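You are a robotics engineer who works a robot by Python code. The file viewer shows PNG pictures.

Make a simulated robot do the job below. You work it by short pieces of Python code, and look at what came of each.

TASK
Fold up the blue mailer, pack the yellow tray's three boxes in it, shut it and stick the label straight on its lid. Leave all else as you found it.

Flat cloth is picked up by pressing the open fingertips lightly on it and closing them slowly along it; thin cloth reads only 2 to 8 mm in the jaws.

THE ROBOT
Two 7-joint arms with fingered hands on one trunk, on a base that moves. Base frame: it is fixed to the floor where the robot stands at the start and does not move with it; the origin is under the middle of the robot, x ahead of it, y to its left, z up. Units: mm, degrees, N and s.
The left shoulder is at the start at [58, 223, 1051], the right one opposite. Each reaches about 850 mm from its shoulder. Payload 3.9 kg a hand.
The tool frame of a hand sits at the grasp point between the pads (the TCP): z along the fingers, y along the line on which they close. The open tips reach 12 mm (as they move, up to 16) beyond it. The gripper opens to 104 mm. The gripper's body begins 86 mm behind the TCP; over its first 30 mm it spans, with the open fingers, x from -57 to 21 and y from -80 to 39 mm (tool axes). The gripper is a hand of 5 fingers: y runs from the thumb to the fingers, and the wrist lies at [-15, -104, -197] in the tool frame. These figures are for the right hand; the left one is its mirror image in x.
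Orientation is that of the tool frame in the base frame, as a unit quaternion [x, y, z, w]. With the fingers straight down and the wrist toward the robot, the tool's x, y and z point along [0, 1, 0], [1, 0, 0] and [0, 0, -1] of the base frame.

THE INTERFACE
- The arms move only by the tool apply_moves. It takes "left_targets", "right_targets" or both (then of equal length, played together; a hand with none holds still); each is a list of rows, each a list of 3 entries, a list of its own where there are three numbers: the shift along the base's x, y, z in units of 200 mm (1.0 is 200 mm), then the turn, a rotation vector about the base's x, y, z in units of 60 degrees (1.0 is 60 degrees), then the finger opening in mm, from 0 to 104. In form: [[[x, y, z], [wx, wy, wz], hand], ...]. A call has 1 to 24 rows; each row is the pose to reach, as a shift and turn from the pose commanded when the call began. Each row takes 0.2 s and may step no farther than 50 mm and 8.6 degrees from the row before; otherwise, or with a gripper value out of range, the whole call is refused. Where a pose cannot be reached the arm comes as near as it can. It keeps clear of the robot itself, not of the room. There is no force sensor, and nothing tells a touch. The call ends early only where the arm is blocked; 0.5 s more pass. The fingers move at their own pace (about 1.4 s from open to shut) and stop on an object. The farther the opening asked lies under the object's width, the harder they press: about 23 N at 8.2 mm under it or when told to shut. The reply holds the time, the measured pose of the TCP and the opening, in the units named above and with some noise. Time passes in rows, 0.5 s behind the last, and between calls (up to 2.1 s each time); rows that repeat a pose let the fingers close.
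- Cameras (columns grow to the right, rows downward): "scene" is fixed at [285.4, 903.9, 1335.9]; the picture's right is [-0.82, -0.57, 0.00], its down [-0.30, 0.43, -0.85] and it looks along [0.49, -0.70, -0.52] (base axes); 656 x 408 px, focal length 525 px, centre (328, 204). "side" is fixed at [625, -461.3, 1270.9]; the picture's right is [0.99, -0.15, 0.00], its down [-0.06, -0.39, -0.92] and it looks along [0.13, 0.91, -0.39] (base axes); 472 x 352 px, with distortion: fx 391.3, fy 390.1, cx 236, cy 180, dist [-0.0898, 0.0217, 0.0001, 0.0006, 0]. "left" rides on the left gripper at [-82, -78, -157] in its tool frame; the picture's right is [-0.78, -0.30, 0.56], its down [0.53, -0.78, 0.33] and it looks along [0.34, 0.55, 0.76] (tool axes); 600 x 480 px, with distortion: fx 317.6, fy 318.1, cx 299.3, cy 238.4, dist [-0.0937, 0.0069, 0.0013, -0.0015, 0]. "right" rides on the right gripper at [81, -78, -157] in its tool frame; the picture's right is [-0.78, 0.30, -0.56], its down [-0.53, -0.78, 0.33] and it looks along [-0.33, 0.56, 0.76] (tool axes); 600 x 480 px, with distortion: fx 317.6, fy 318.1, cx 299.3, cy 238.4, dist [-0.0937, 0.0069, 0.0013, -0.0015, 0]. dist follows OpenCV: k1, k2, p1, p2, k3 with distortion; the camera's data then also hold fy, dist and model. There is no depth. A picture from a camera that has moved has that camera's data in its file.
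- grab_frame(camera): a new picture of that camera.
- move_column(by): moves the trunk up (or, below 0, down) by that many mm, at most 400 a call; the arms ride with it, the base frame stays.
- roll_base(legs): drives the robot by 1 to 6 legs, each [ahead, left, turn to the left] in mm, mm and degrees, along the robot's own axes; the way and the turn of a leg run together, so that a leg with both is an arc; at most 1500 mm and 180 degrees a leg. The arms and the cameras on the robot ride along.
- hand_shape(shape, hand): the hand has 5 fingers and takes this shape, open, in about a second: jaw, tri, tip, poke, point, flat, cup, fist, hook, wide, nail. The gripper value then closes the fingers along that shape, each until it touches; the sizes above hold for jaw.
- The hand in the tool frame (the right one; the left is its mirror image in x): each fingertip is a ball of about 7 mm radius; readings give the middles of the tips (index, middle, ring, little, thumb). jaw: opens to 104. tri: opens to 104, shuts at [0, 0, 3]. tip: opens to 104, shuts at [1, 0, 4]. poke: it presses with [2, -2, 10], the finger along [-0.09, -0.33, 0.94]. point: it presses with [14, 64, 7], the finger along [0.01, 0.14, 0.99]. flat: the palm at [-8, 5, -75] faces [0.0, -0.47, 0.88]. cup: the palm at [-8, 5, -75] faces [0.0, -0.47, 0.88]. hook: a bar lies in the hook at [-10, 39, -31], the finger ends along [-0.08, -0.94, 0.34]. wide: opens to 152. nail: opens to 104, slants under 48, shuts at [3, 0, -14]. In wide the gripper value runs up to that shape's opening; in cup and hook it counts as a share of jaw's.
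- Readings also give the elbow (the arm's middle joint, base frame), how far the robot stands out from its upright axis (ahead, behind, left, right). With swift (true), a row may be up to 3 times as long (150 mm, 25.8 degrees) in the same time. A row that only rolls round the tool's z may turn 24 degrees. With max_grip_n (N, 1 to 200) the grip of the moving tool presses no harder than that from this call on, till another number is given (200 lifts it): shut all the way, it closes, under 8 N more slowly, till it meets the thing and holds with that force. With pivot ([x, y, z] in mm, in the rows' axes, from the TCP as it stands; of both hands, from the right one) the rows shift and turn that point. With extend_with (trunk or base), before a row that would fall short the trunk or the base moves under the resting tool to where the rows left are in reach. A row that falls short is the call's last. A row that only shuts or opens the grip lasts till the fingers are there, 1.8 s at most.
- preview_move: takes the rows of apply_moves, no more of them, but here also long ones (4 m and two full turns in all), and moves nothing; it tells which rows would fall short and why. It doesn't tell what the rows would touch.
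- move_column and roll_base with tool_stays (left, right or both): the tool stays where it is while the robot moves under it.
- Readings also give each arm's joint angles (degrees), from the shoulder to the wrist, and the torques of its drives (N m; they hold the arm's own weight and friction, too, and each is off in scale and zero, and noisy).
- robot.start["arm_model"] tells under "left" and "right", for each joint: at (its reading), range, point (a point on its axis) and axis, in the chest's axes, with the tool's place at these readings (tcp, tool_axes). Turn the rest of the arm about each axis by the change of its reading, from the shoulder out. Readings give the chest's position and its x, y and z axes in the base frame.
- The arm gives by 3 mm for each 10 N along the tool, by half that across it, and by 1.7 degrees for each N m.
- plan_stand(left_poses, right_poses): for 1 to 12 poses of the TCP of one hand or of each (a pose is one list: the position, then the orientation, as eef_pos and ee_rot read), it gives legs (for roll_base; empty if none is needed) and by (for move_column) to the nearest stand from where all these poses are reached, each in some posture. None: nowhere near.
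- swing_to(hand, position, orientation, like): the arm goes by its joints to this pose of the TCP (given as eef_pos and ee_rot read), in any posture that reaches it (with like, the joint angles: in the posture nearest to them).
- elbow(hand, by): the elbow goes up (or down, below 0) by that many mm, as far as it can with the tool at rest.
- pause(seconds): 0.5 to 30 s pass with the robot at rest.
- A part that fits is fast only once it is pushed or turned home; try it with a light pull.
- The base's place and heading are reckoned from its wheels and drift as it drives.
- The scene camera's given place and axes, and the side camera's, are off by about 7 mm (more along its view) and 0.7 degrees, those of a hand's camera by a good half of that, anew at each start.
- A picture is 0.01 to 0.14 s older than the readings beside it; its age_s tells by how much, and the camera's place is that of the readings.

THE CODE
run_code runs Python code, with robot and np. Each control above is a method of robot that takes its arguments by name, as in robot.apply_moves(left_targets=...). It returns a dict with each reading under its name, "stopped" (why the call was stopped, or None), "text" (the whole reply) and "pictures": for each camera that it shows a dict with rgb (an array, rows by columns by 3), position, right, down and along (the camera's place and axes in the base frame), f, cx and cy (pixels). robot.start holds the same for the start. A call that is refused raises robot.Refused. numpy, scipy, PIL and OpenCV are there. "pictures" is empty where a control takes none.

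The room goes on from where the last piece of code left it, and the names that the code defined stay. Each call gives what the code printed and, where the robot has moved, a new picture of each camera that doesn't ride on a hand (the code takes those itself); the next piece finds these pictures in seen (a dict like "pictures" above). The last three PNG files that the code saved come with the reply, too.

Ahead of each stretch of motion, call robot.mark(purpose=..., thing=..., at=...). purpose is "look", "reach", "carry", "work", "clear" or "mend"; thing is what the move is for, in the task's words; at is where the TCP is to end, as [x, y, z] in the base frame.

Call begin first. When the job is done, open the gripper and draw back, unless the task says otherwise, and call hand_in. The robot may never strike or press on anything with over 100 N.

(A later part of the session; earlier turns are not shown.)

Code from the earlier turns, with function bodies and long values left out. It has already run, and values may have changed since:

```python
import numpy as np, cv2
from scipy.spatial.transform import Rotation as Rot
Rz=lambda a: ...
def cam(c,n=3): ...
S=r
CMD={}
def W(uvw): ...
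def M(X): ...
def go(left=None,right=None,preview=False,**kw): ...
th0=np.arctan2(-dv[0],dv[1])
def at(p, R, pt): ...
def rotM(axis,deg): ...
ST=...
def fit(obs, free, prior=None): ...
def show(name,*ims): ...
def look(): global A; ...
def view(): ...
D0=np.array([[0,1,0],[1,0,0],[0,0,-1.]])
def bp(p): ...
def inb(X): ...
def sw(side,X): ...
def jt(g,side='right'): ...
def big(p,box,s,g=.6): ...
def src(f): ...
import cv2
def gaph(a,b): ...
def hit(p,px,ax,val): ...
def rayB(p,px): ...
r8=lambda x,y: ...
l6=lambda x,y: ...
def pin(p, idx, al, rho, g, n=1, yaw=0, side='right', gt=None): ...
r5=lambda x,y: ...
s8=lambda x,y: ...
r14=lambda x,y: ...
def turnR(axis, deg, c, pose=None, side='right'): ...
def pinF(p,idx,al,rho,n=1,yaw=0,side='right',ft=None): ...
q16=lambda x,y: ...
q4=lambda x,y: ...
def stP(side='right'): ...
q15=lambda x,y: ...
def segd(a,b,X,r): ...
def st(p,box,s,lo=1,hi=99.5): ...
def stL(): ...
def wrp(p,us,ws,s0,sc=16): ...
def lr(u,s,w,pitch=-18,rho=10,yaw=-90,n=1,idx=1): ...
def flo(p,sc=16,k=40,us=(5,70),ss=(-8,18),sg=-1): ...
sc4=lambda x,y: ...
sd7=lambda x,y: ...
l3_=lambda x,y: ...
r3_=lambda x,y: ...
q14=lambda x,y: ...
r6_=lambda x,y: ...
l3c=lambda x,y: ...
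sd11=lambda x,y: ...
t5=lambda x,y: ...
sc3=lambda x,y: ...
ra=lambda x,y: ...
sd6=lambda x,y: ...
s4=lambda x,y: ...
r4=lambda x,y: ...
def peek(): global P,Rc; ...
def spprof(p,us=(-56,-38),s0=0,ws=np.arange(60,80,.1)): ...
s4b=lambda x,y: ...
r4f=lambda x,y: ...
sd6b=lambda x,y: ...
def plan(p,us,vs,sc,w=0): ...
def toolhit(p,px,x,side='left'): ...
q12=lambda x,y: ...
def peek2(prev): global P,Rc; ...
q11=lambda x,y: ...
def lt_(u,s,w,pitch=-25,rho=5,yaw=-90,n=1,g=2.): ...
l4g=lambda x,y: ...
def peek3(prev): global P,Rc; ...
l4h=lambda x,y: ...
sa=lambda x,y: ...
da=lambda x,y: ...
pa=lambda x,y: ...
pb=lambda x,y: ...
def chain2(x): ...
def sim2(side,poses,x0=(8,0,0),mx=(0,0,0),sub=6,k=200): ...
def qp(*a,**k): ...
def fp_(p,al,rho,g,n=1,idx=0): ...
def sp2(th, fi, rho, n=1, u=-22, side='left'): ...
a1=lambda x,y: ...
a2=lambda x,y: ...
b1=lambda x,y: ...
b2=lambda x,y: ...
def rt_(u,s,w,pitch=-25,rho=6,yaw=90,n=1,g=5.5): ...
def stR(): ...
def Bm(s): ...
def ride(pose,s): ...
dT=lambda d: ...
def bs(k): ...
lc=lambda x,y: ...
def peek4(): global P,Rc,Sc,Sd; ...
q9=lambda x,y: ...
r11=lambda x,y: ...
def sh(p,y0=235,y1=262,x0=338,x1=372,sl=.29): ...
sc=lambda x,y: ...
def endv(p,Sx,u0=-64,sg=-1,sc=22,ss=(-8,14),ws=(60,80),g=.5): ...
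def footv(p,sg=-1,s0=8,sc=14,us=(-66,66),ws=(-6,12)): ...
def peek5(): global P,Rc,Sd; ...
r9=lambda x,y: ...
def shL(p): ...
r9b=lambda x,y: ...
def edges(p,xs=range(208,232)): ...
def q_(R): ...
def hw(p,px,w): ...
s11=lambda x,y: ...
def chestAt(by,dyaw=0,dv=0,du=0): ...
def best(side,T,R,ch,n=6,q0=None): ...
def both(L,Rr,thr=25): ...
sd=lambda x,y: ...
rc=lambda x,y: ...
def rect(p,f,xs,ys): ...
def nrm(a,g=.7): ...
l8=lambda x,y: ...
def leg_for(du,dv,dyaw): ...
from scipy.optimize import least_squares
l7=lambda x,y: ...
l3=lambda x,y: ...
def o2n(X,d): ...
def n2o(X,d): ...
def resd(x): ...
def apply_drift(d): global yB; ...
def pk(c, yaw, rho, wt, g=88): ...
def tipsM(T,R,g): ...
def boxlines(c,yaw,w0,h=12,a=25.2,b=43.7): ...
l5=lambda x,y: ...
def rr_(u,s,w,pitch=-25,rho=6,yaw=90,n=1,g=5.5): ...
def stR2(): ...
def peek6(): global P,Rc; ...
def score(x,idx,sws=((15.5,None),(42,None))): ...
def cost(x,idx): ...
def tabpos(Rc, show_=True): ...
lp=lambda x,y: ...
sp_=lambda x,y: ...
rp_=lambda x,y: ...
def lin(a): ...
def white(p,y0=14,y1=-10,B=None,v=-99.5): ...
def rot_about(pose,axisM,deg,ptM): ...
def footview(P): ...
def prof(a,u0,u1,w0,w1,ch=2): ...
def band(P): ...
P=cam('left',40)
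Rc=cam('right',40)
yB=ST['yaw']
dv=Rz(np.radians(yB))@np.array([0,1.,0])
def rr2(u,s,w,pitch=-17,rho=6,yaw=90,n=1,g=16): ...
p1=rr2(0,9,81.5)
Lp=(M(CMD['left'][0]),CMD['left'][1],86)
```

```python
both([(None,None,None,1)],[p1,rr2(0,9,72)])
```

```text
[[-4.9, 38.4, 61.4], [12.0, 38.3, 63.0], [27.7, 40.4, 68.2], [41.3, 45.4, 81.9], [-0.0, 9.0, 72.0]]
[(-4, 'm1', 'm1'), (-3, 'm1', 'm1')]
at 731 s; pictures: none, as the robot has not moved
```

```python
TL=M(CMD['left'][0])+[0,16,0]
p1=rr2(0,9,81.5,g=14,n=2)
both([(TL,None,None,1)],[p1,rr2(0,9,72,g=14)])
robot.mark(purpose='reach',thing='blue mailer, right side wall',at=W(p1[0]).tolist())
r=go(left=[(TL,None,None,1)],right=[p1])
stR2(); peek6(); band(P)
```

```text
[[-5.0, 36.4, 71.5], [11.9, 36.4, 73.1], [27.6, 38.5, 78.3], [41.3, 43.6, 91.8], [-0.0, 9.0, 81.5]]
[[-5.0, 36.4, 62.0], [11.9, 36.4, 63.6], [27.6, 38.5, 68.8], [41.3, 43.6, 82.3], [-0.0, 9.0, 72.0]]
[(23, 'm1', 'm1'), (13, 'm1', 'm1'), (14, 'm1', 'm1')]
left tcp [22.95 71.89 95.21] err [ 2.    0.34 -0.29] 0.1deg g 86.0 q [ 71.  62. -31. 123.  96. -86.  -8.] tq [12.42, 4.32, 5.96, -0.59, 0.2, 0.99, -0.17]
   tips [[18.0, 21.7, 91.8], [35.1, 20.2, 92.1], [50.8, 21.3, 97.6], [65.1, 25.9, 112.5], [22.6, 119.3, 90.9]]
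right tcp [ 20.95 -68.95  78.71] err [-0.6   0.24 -0.15] 0.6deg g 12.6 q [102.   3. -70.  76.  93. -91. -40.] tq [16.77, 1.76, 5.76, 2.39, 0.27, 0.5, 0.13]
   tips [[16.1, -56.3, 70.1], [32.9, -57.5, 72.0], [48.7, -56.8, 77.3], [64.5, -51.5, 88.6], [19.5, -84.1, 80.1]]
  >> left joints allow a turn about the tool's z of: [160.0, -170.0]
  >> right joints allow a turn about the tool's z of: [150.0, -60.0]
R [[-6.0, 36.8, 71.1], [10.9, 36.5, 73.0], [26.6, 38.1, 78.3], [42.1, 44.3, 89.6], [-1.0, 9.2, 81.1]] [[6.4, 14.2, 4.0], [0.4, -14.9, 3.2]]
FR [0.3 0.5 0.9]
white/wall 0.06 at w 0.5 ref 9.3
band 74.98 70.01 4.97
at 732 s; pictures: scene, side, a.png
```

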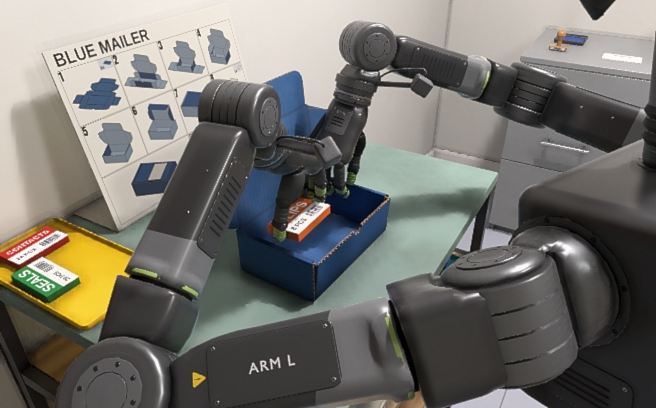

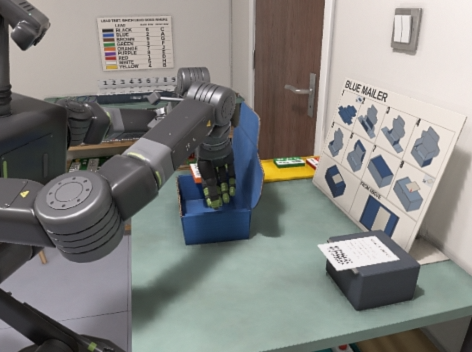

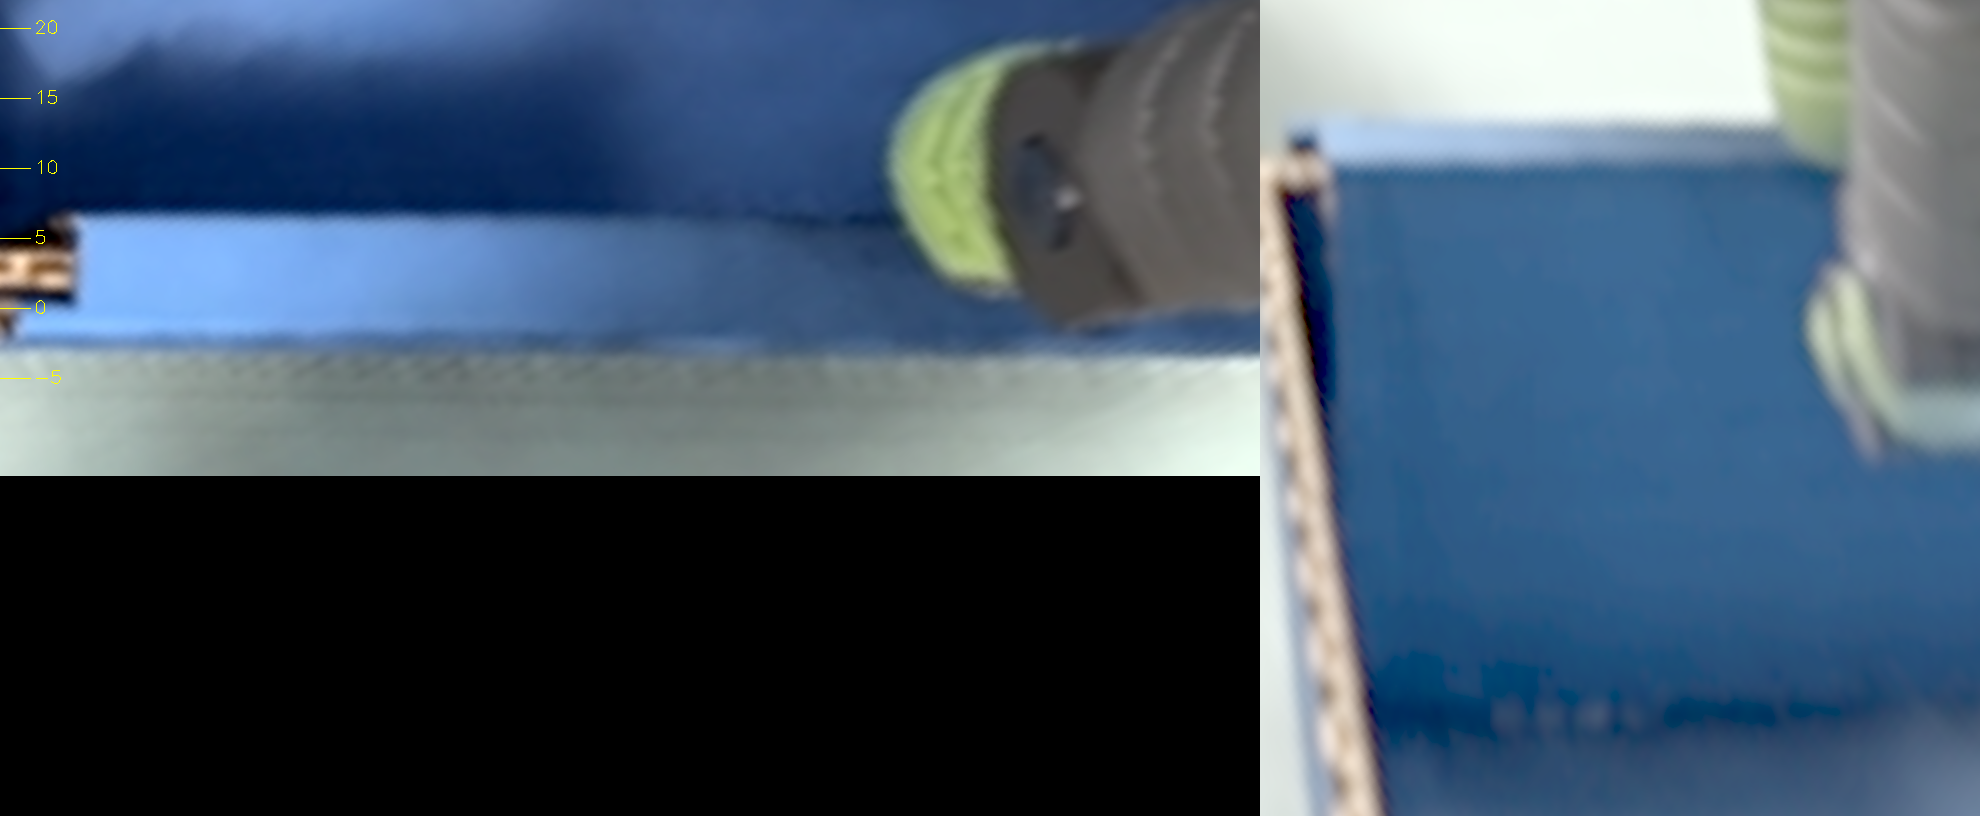

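```python
tq_f=np.array(S['right_joint torques'])
T=M(CMD['right'][0]); T1=T+0.4*dv+[0,0,-4]; T2=T+0.7*dv+[0,0,-13.5]
robot.mark(purpose='work',thing='blue mailer, right side wall',at=W(T2).tolist())
r=go(right=[(T1,None,None,1),(T2,None,None,3)])
stR2(); peek6(); band(P)
```

```text
left tcp [22.85 71.9  94.71] err [ 1.9   0.35 -0.79] 0.1deg g 85.9 q [ 71.  61. -31. 123.  95. -86.  -9.] tq [12.1, 4.26, 5.82, -0.89, 0.16, 1.03, -0.2]
   tips [[18.0, 21.7, 91.3], [35.1, 22.2, 91.8], [52.2, 21.9, 97.2], [65.0, 25.9, 112.0], [22.5, 119.3, 90.4]]
right tcp [ 19.44 -66.62  73.81] err [-2.14  1.88  8.45] 0.7deg g 13.7 q [101.   2. -70.  77.  92. -90. -40.] tq [9.36, 1.61, 0.25, 0.73, -0.3, 0.08, 0.05]
   tips [[14.7, -54.0, 65.1], [31.5, -55.2, 67.1], [47.2, -54.5, 72.5], [62.9, -49.1, 83.8], [19.1, -84.7, 75.7]]
  >> right joints allow a turn about the tool's z of: [150.0, -60.0]
R [[-7.6, 39.0, 66.1], [9.3, 38.7, 68.1], [24.9, 40.3, 73.5], [40.4, 46.5, 84.8], [-1.4, 8.5, 76.7]] [[6.4, 14.2, 4.0], [-0.9, -17.8, 3.8]]
FR [-2.   0.1 17.9]
white/wall 0.04 at w -0.25 ref 9.9
band 74.29 69.58 4.71
at 733 s; pictures: scene, side, a.png
```

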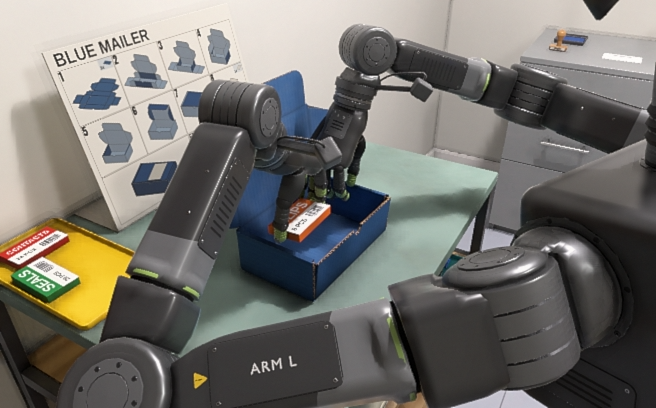

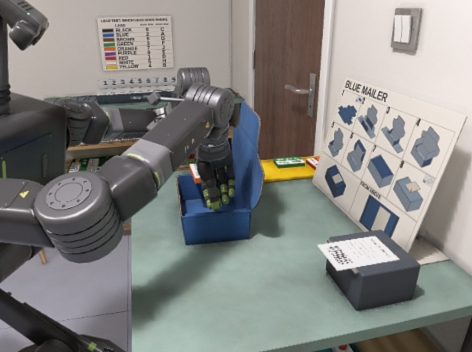

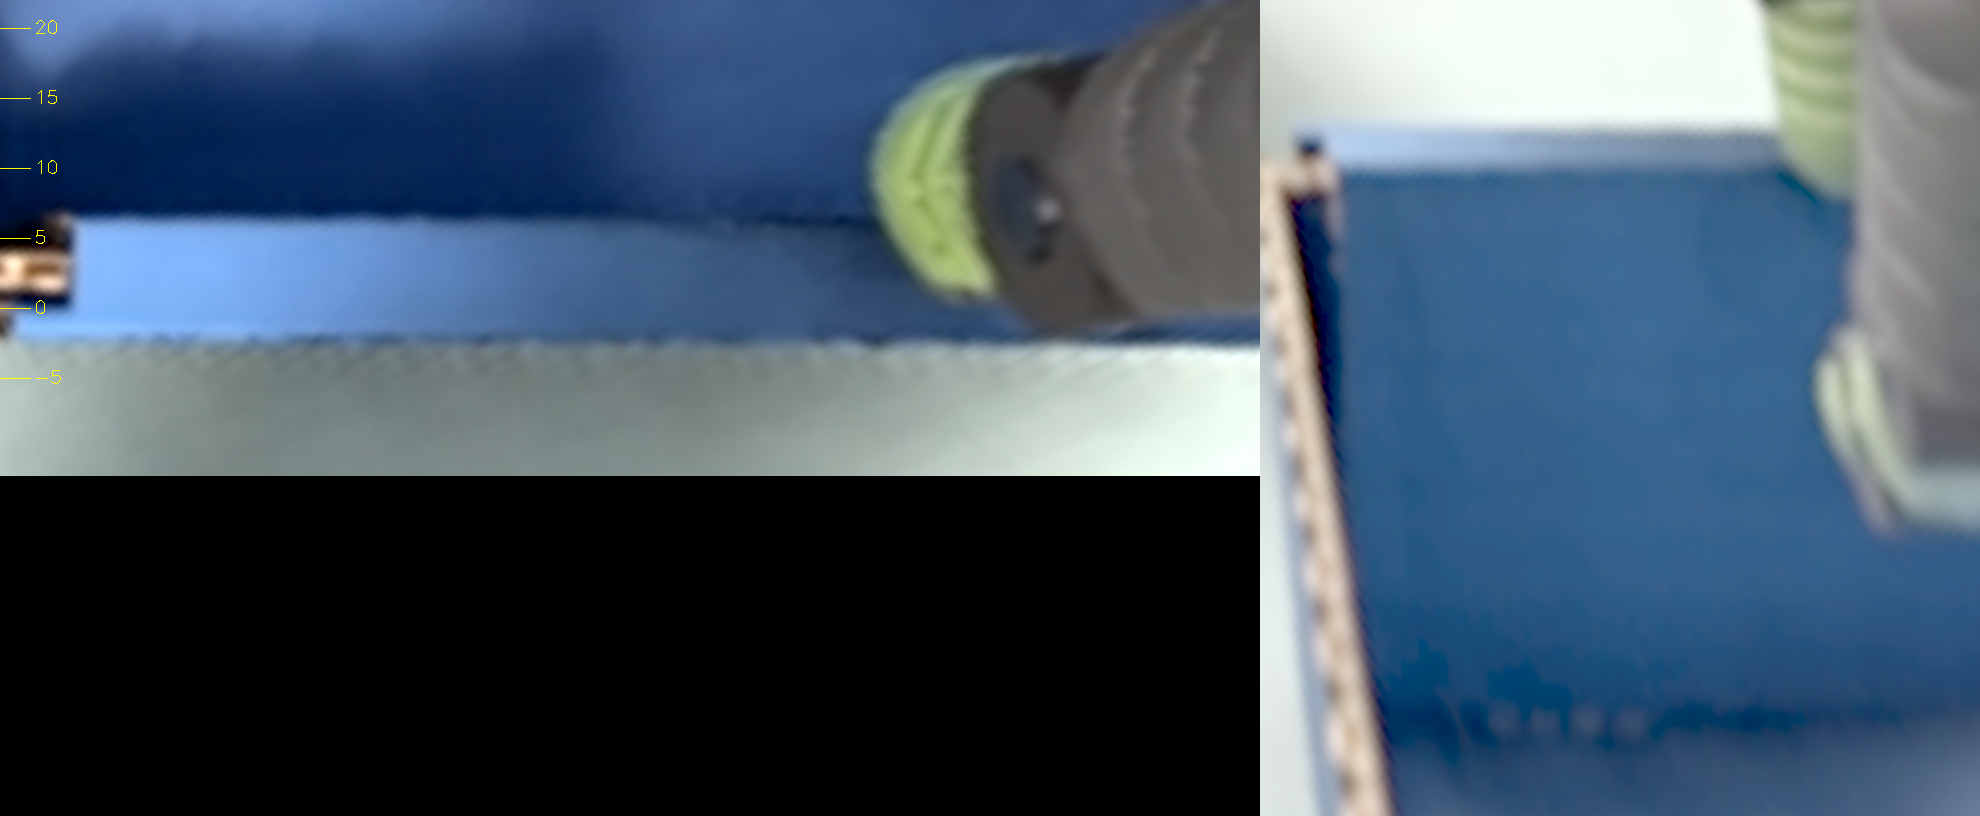

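```python
from scipy.special import erf
def band2(p,v,us=(-58,-30),pl=False):
    ys=np.arange(88,56,-.1); a=rect(p,lambda x,y:np.c_[x,np.full_like(x,v),y],np.arange(*us,.4),ys); pr=a.mean(1)
    c=inb(M(p['position'])[None])[0]; tn=(c[2]-71)/abs(c[1]-v)
    def mod(x):
        s1=.5*(1+erf((ys-x[0])/x[2]/1.414)); s2=.5*(1+erf((ys-x[1])/x[2]/1.414)); Bs=np.c_[s1,s2-s1,1-s2]
        k=(ys<x[0]+5)&(ys>x[1]-5); co=np.linalg.lstsq(Bs[k],pr[k],rcond=None)[0]; return ((Bs@co-pr)*k[:,None]).ravel()
    e=ys[(-np.gradient(pr[:,0])).argmax()]
    s=least_squares(mod,[e,e-6,.8]).x; print('edges',s.round(2),'band %.2f tan %.3f width if flat %.2f'%(s[0]-s[1],tn,(s[0]-s[1])/tn)); return ys,pr
P=cam('left',40); Rc=cam('right',40)
y1,p1_=band2(P,-100.5); y2,p2_=band2(Rc,99.,(-58,-40))
im=np.full((600,1400,3),255,np.uint8)
for j,(ys,pr) in enumerate(((y1,p1_),(y2,p2_))):
    for ch,col in enumerate(((255,0,0),(0,160,0),(0,0,255))):
        cv2.polylines(im,[np.c_[j*700+(88-ys)*20,590-pr[:,ch]*2.2].astype(np.int32)],False,col,1)
    for w in range(58,88,2): cv2.line(im,(j*700+(88-w)*20,585),(j*700+(88-w)*20,600),(0,0,0),1)
a=rect(P,lambda x,y:np.c_[x,np.full_like(x,-100.5),y],np.arange(-75,10,1/11),np.arange(86,-12,-1/11))
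b=rect(Rc,lambda x,y:np.c_[x,np.full_like(x,99.),y],np.arange(-75,10,1/11),np.arange(86,-12,-1/11))
show('a.png',nrm(np.clip(a,0,110),.6),nrm(np.clip(b,0,150),.6)); show('b.png',im)
```

```text
edges [73.59 68.67  0.9 ] band 4.92 tan 0.746 width if flat 6.60
edges [76.73 70.12  0.43] band 6.61 tan 0.826 width if flat 8.01
at 733 s; pictures: a.png, b.png
```

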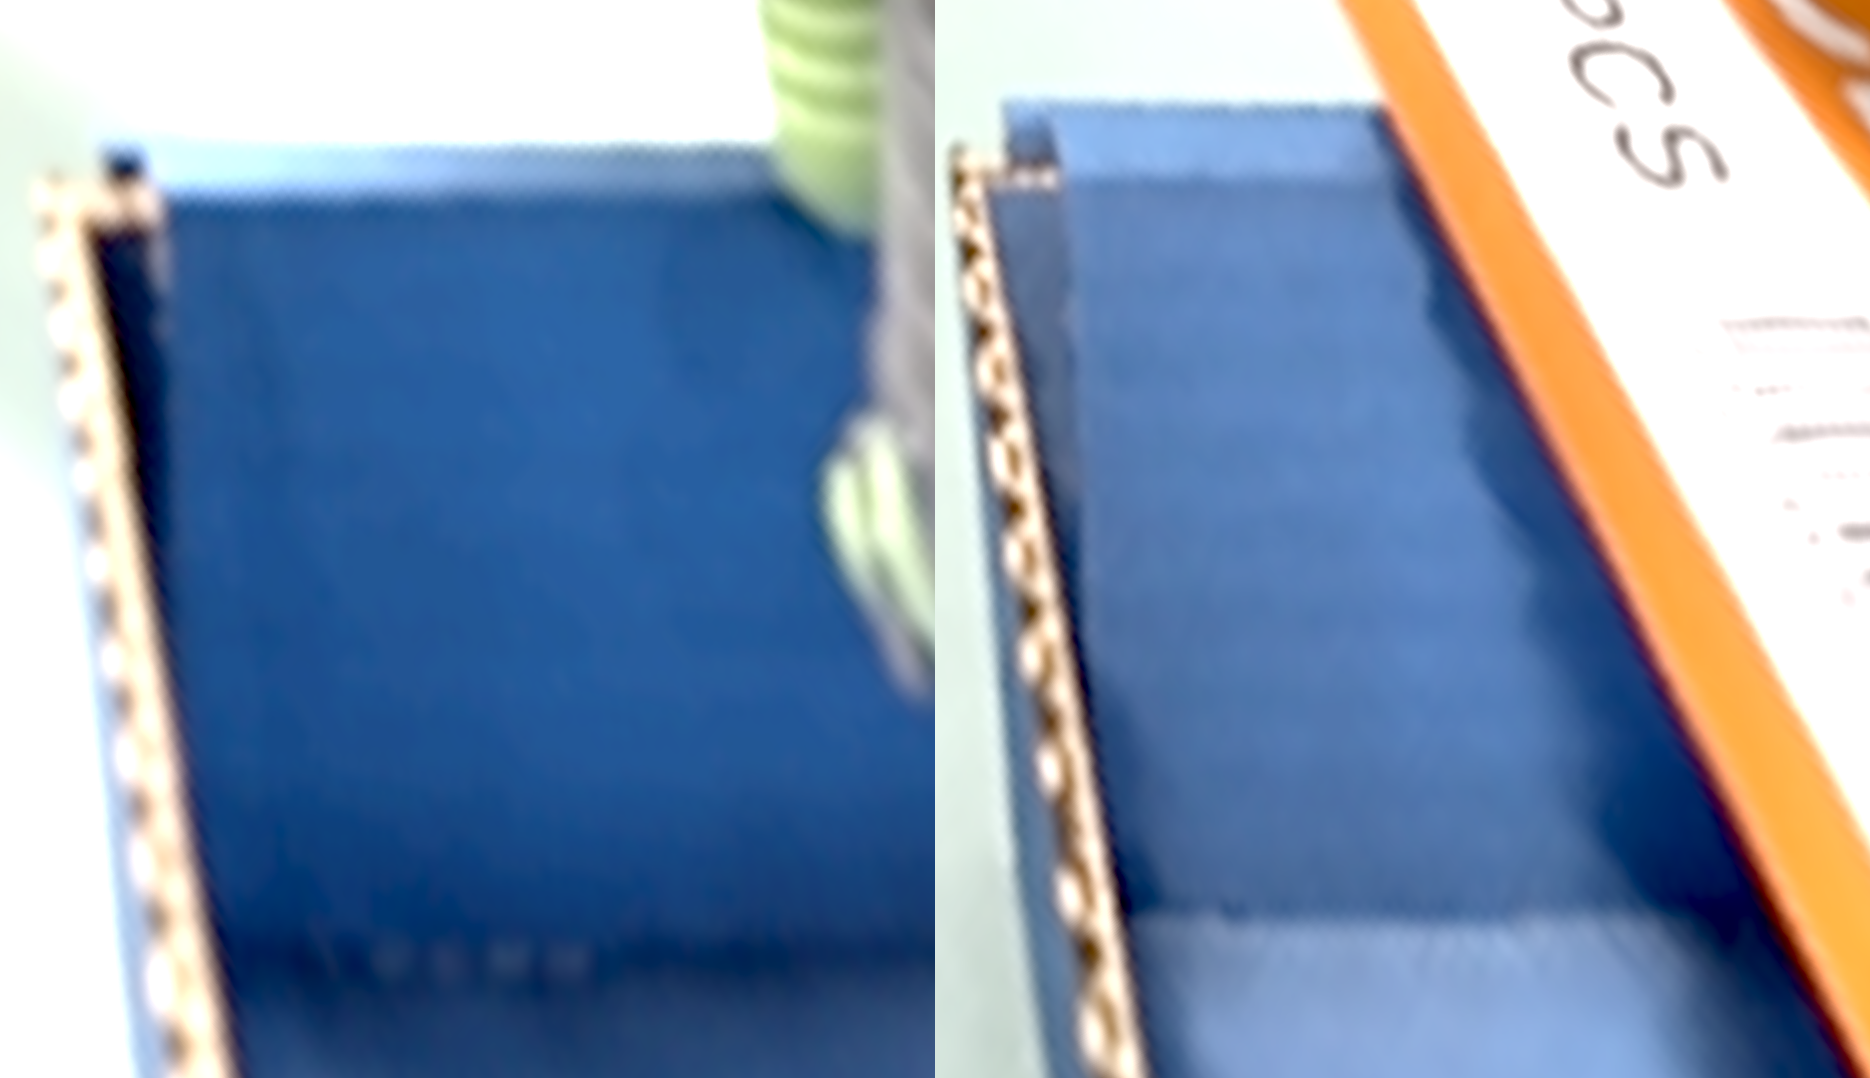

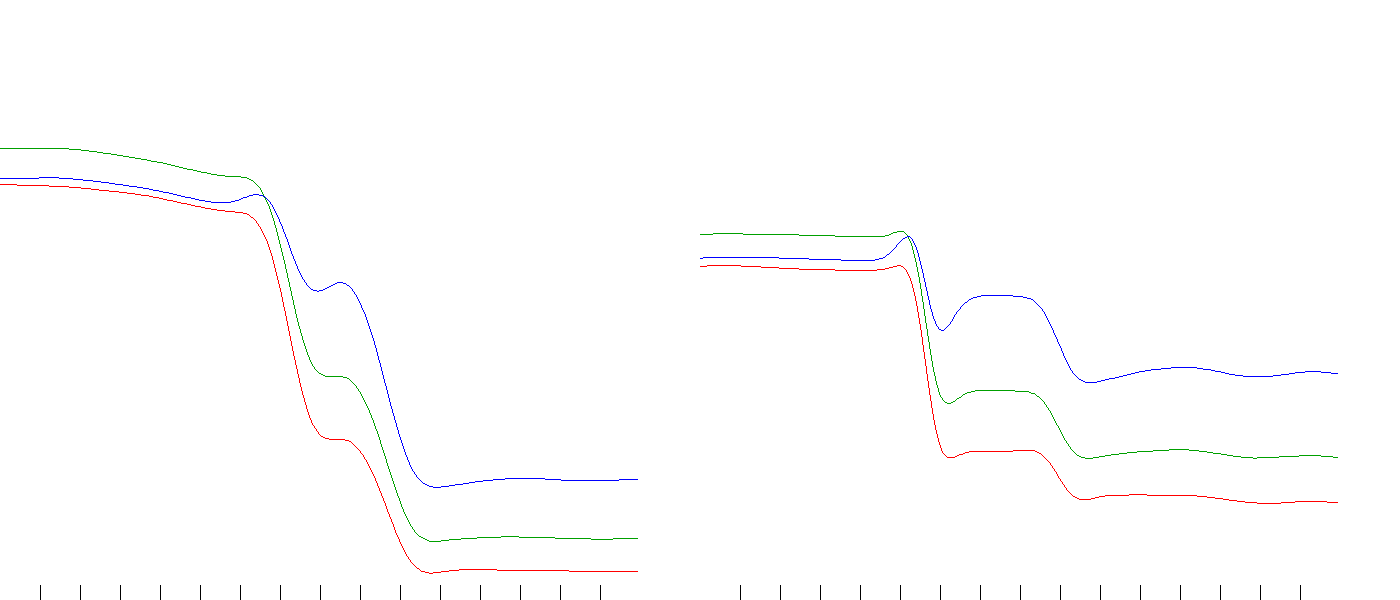

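```python
xs=np.arange(-85,5,1/11); ss=np.arange(-14,26,1/11)
a=rect(P,lambda x,y:np.c_[x,-107+y,np.zeros_like(x)],xs,ss)
b=rect(Rc,lambda x,y:np.c_[x,107-y,np.zeros_like(x)],xs,ss)
def tk(im):
    im=im.copy()
    for s in range(-10,26,2): cv2.line(im,(0,int((s+14)*11)),(25 if s%10 else 50,int((s+14)*11)),(255,0,0),1); cv2.line(im,(im.shape[1]-25,int((s+14)*11)),(im.shape[1],int((s+14)*11)),(255,255,0),1)
    return im
show('a.png',tk(nrm(np.clip(a,0,200),.45)),tk(nrm(np.clip(b,0,200),.7)))
show('b.png',big(P,(310,125,380,175),13,.42),big(Rc,(290,35,360,85),13,.7))
```

```text
at 733 s; pictures: a.png, b.png
```

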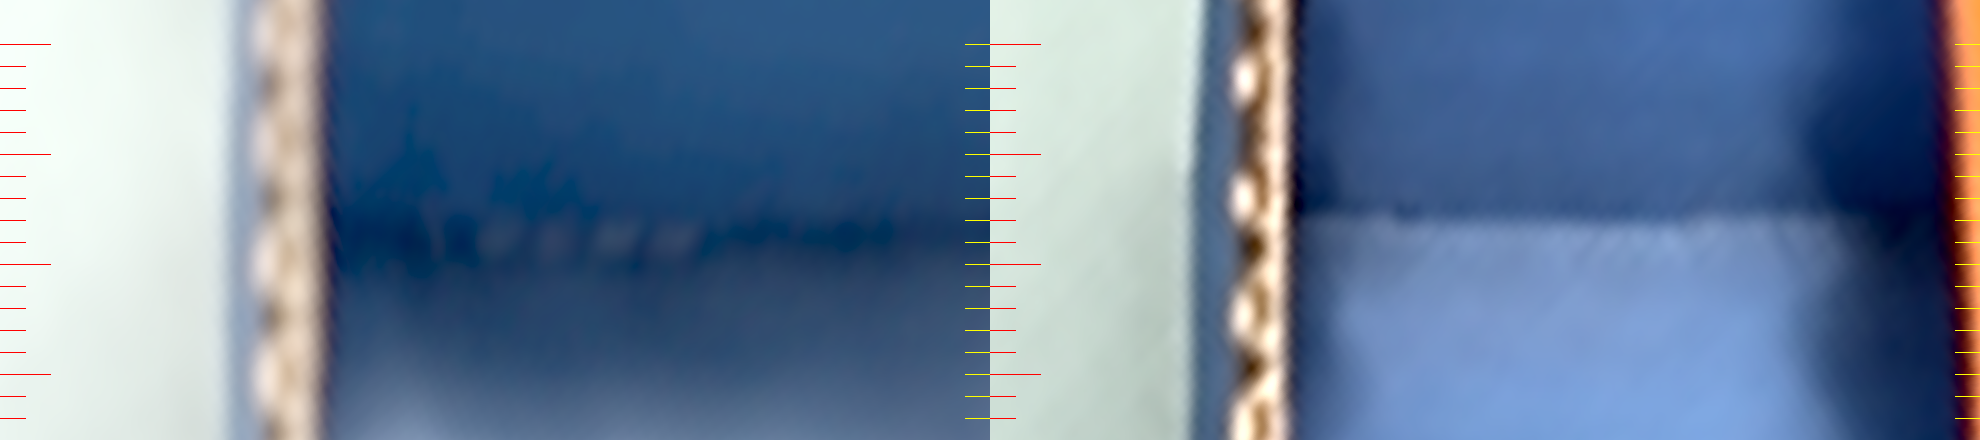

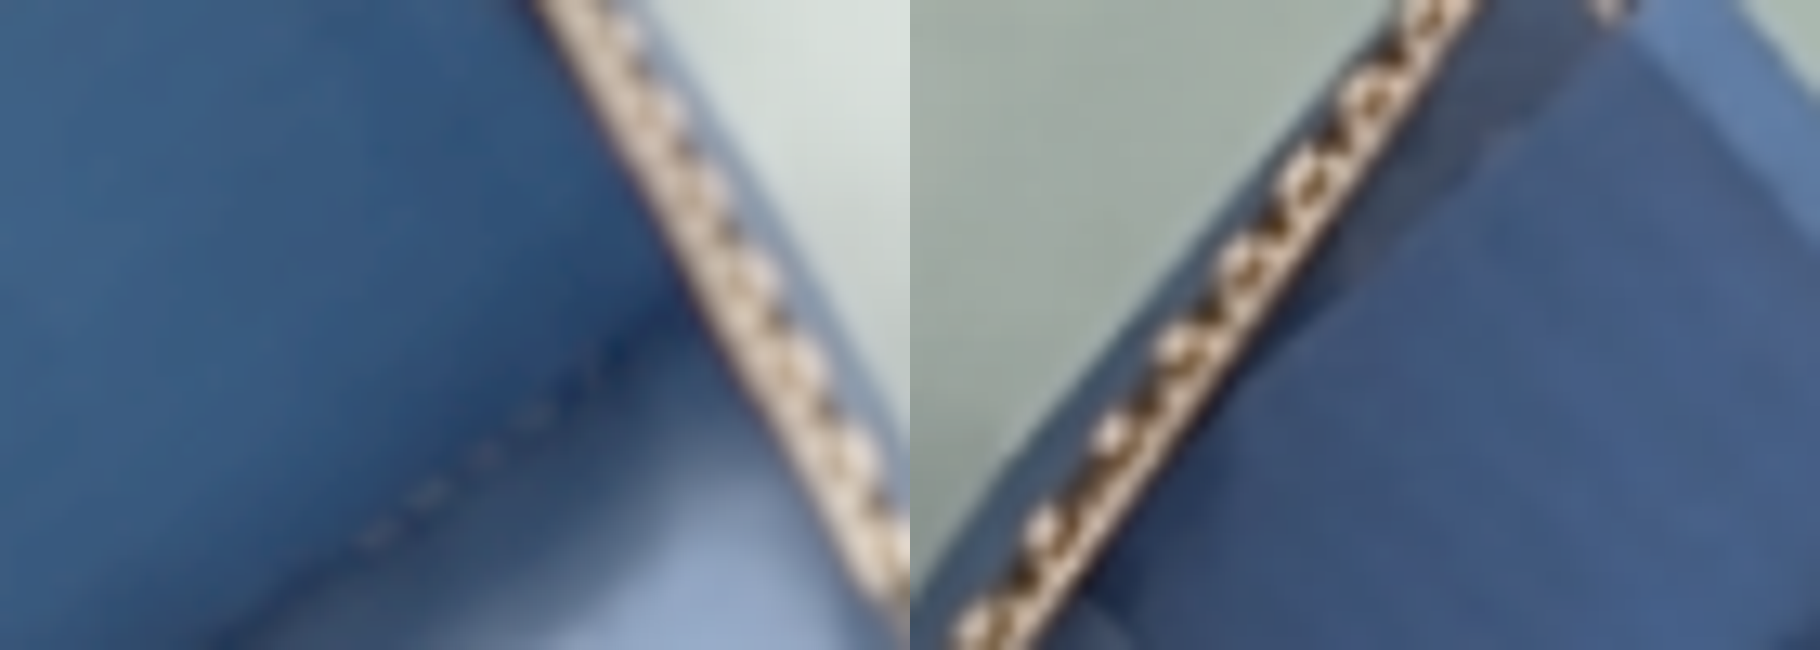

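```python
T=M(CMD['right'][0]); T2=T+0.3*dv+[0,0,-12]
robot.mark(purpose='work',thing='blue mailer, right side wall',at=W(T2).tolist())
r=go(right=[(T2,None,None,4)])
stR2(); peek6(); band2(P,-100.5);
```

```text
left tcp [19.97 74.55 95.61] err [-0.99  3.    0.11] 0.2deg g 86.0 q [ 71.  61. -31. 123.  95. -86.  -9.] tq [12.43, 4.49, 6.21, -0.46, 0.19, 0.99, -0.14]
   tips [[15.1, 24.3, 92.3], [30.9, 24.8, 92.9], [49.3, 24.5, 98.2], [62.2, 28.6, 112.9], [19.6, 122.0, 91.2]]
right tcp [ 20.39 -64.89  71.41] err [-1.21  3.31 18.05] 1.6deg g 13.2 q [101.   2. -70.  76.  92. -90. -40.] tq [0.29, 2.06, -5.45, 0.22, -0.37, -0.19, 0.11]
   tips [[15.7, -52.4, 62.4], [32.5, -53.6, 64.6], [48.1, -52.8, 70.2], [63.8, -47.2, 81.5], [21.0, -84.3, 74.3]]
  >> right joints allow a turn about the tool's z of: [140.0, -60.0]
R [[-6.6, 40.6, 63.4], [10.2, 40.4, 65.6], [25.8, 42.0, 71.2], [41.1, 48.5, 82.5], [0.4, 9.1, 75.3]] [[6.4, 14.2, 4.0], [-2.0, -19.2, 3.6]]
FR [-2.6 -0.3 37.9]
white/wall -0.01 at w -3.25 ref 3.9
edges [74.59 68.49  0.84] band 6.10 tan 0.750 width if flat 8.13
at 735 s; pictures: scene, side, a.png
```

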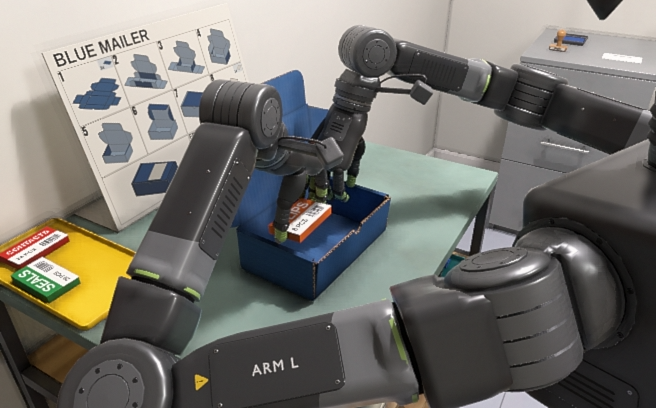

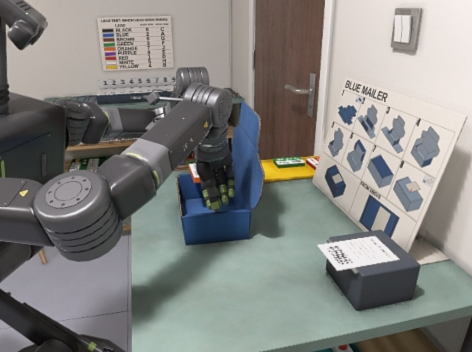

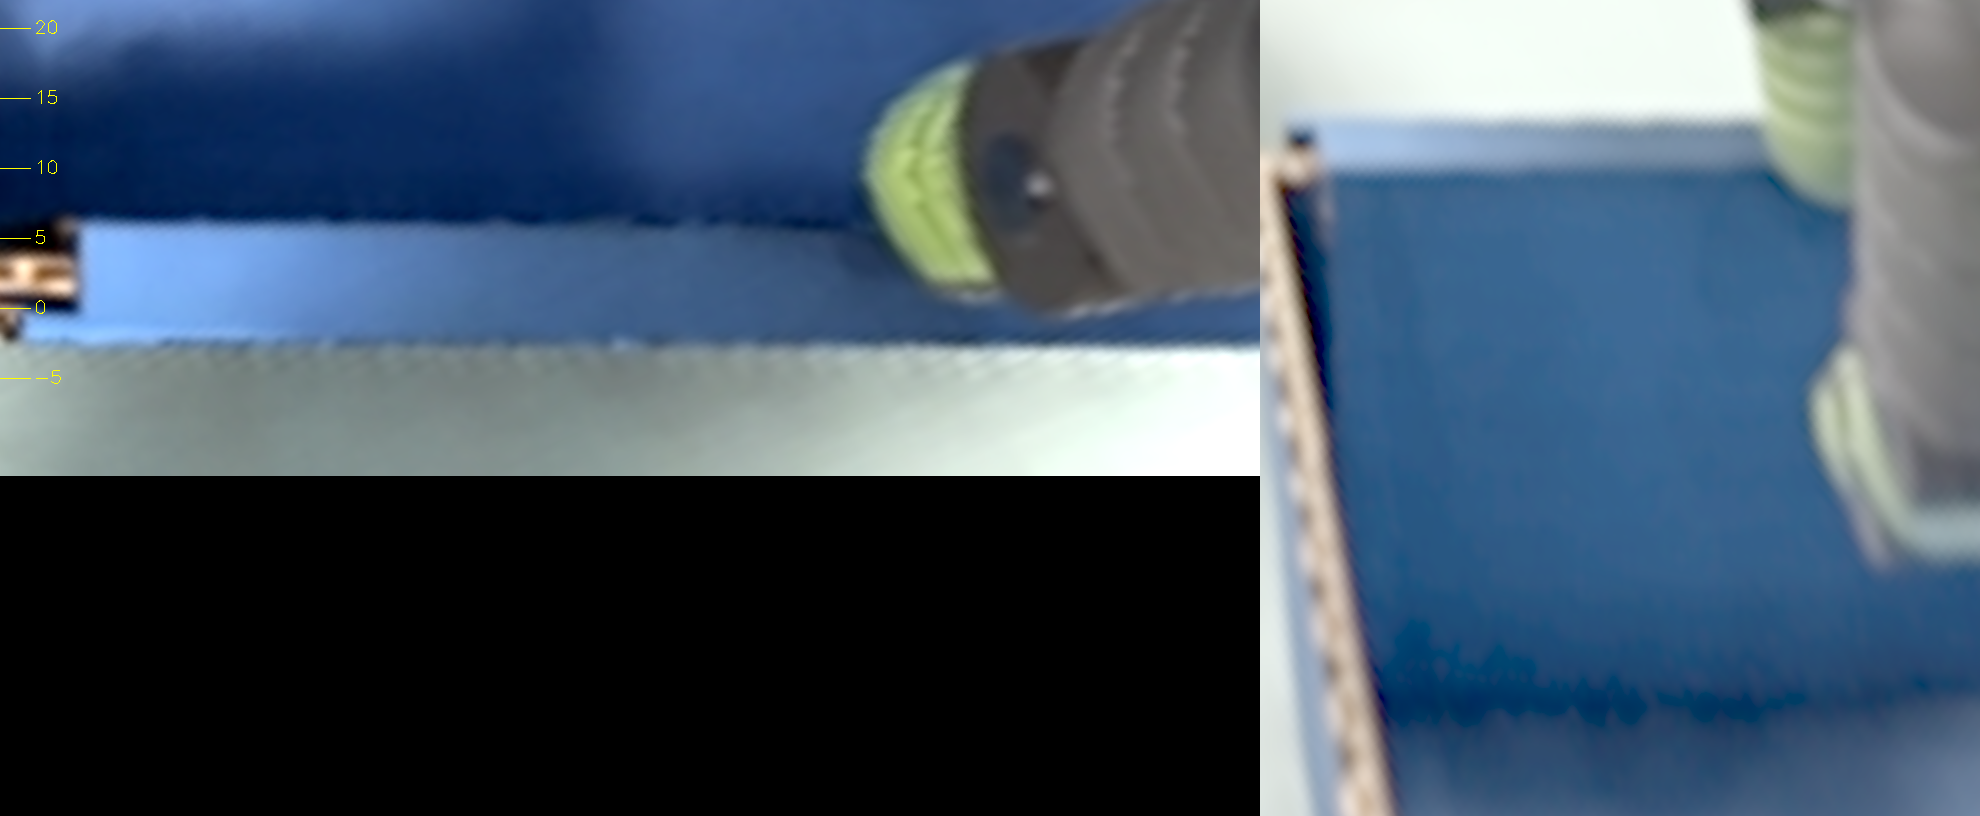

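```python
T=M(CMD['right'][0]); T1=T+[0,0,-2.5]; T2=T-0.8*dv+[0,0,20]; T3=T-0.8*dv+[0,0,30]
robot.mark(purpose='clear',thing='blue mailer, right side wall',at=W(T3).tolist())
r=go(right=[(T1,None,None,1),(T2,None,None,5),(T3,None,None,1)])
stR2(); peek6(); band2(P,-100.5); band2(Rc,99.,(-58,-40));
```

```text
left tcp [23.04 71.78 95.01] err [ 2.09  0.23 -0.49] 0.2deg g 86.0 q [ 71.  62. -31. 123.  96. -86.  -8.] tq [11.56, 3.96, 5.95, -0.63, 0.12, 1.13, -0.23]
   tips [[18.1, 21.6, 91.7], [35.1, 21.3, 92.7], [52.4, 21.8, 97.6], [65.2, 25.9, 112.3], [22.7, 119.2, 90.6]]
right tcp [ 20.74 -70.24  83.01] err [-0.82 -1.24 -0.35] 0.3deg g 13.2 q [102.   2. -69.  76.  93. -92. -40.] tq [16.65, 1.63, 6.03, 2.06, 0.14, 0.55, 0.08]
   tips [[15.9, -57.6, 74.4], [32.7, -58.8, 76.4], [48.5, -58.1, 81.8], [64.2, -52.7, 93.1], [20.0, -83.9, 84.0]]
  >> right joints allow a turn about the tool's z of: [160.0, -60.0]
R [[-6.1, 35.5, 75.4], [10.8, 35.2, 77.4], [26.4, 36.8, 82.8], [41.9, 43.0, 94.1], [-0.5, 9.4, 85.0]] [[6.4, 14.2, 4.0], [-0.2, -13.4, 3.1]]
FR [-0.7 -0.1  0.1]
white/wall -0.0 at w 14.0 ref 26.4
edges [51.09 49.1   1.75] band 1.98 tan 0.751 width if flat 2.64
edges [85.23 79.26  0.43] band 5.98 tan 0.847 width if flat 7.06
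at 737 s; pictures: scene, side, a.png
```

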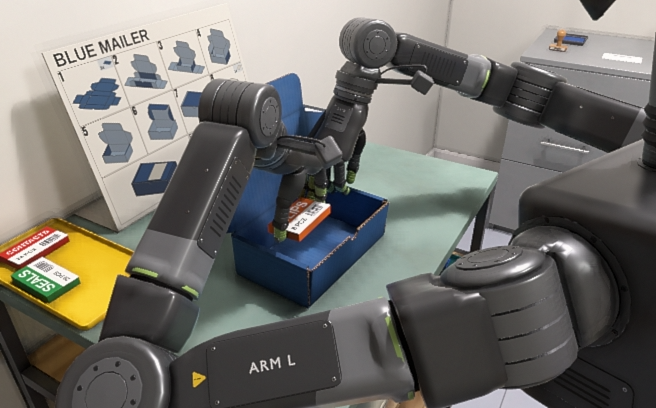

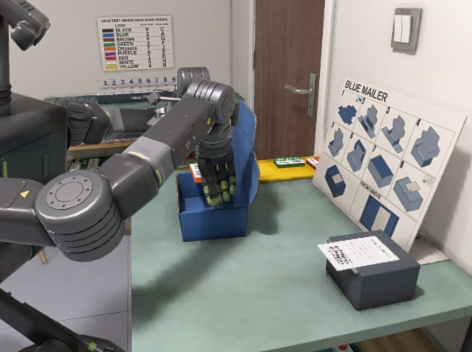

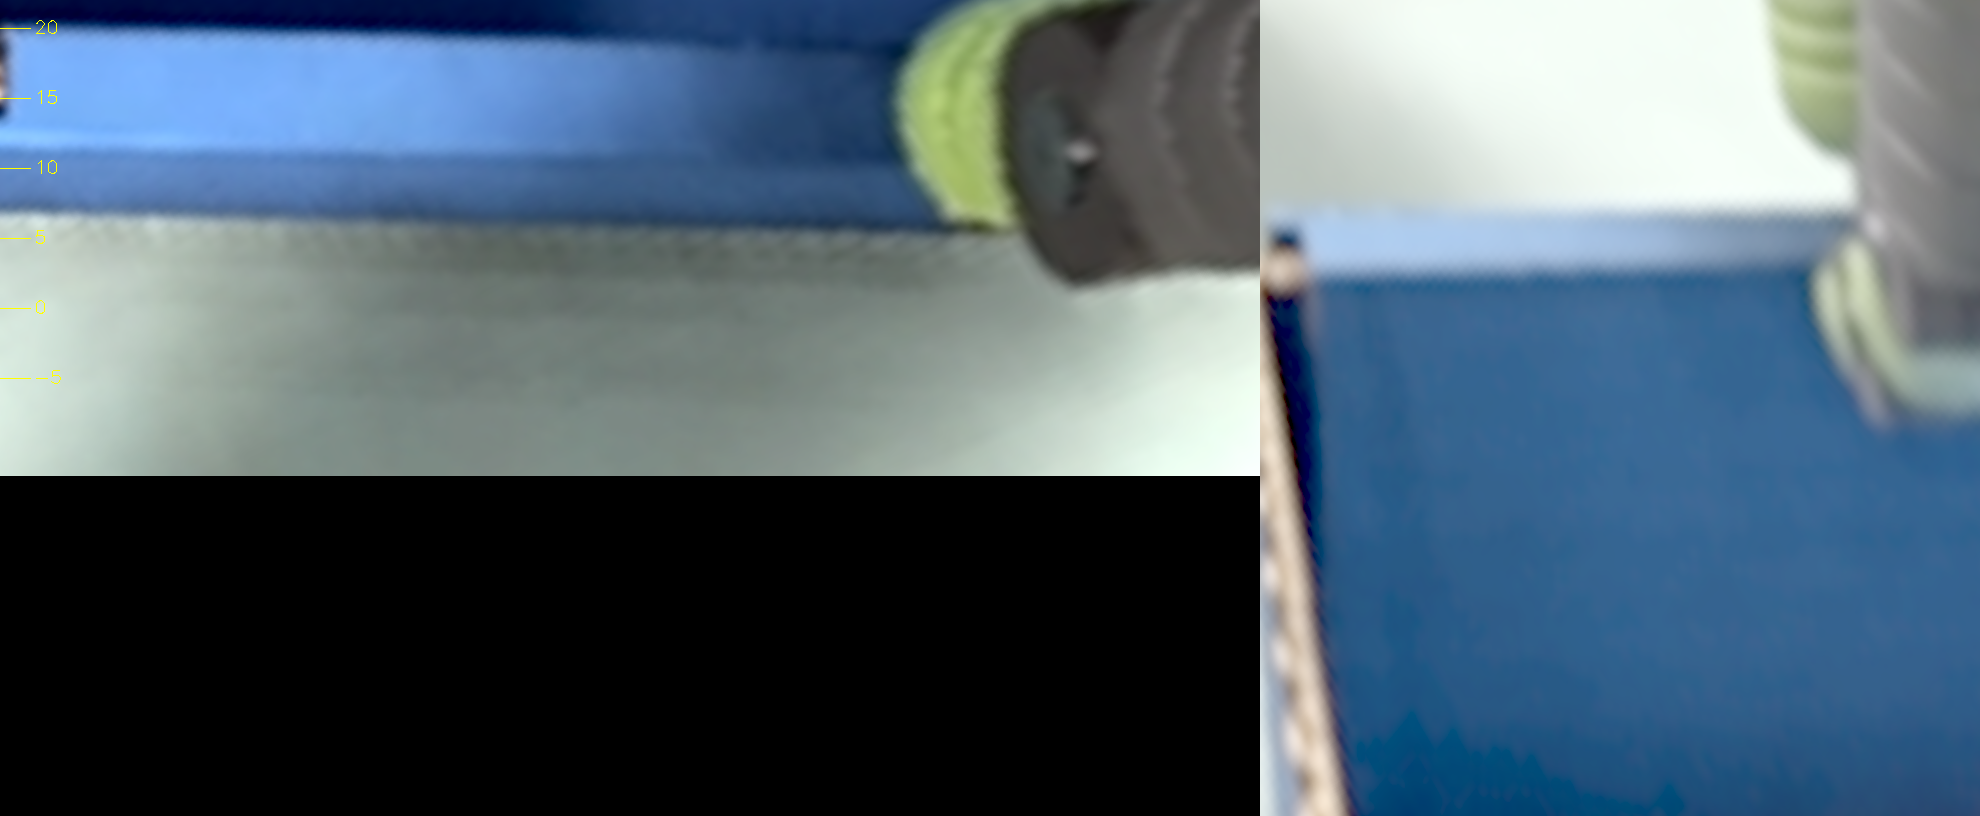

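```python
ST['v']+=12.0; ST['yaw']=-4.3; ST['u']=24.; yB=ST['yaw']; dv=Rz(np.radians(yB))@np.array([0,1.,0])
P=cam('left',40); Rc=cam('right',40); band2(P,-100.5); band2(Rc,99.,(-58,-40))
a=rect(P,lambda x,y:np.c_[x,np.full_like(x,-100.5),y],np.arange(-75,10,1/11),np.arange(86,-12,-1/11))
b=rect(Rc,lambda x,y:np.c_[x,np.full_like(x,99.),y],np.arange(-75,10,1/11),np.arange(86,-12,-1/11))
look()
show('l.png',nrm(np.clip(a,0,110),.6),nrm(np.clip(b,0,150),.6))
```

```text
edges [65.96 63.97  1.17] band 1.99 tan 0.797 width if flat 2.49
edges [75.33 68.98  0.46] band 6.35 tan 0.796 width if flat 7.98
at 737 s; pictures: a.png, b.png, l.png
```

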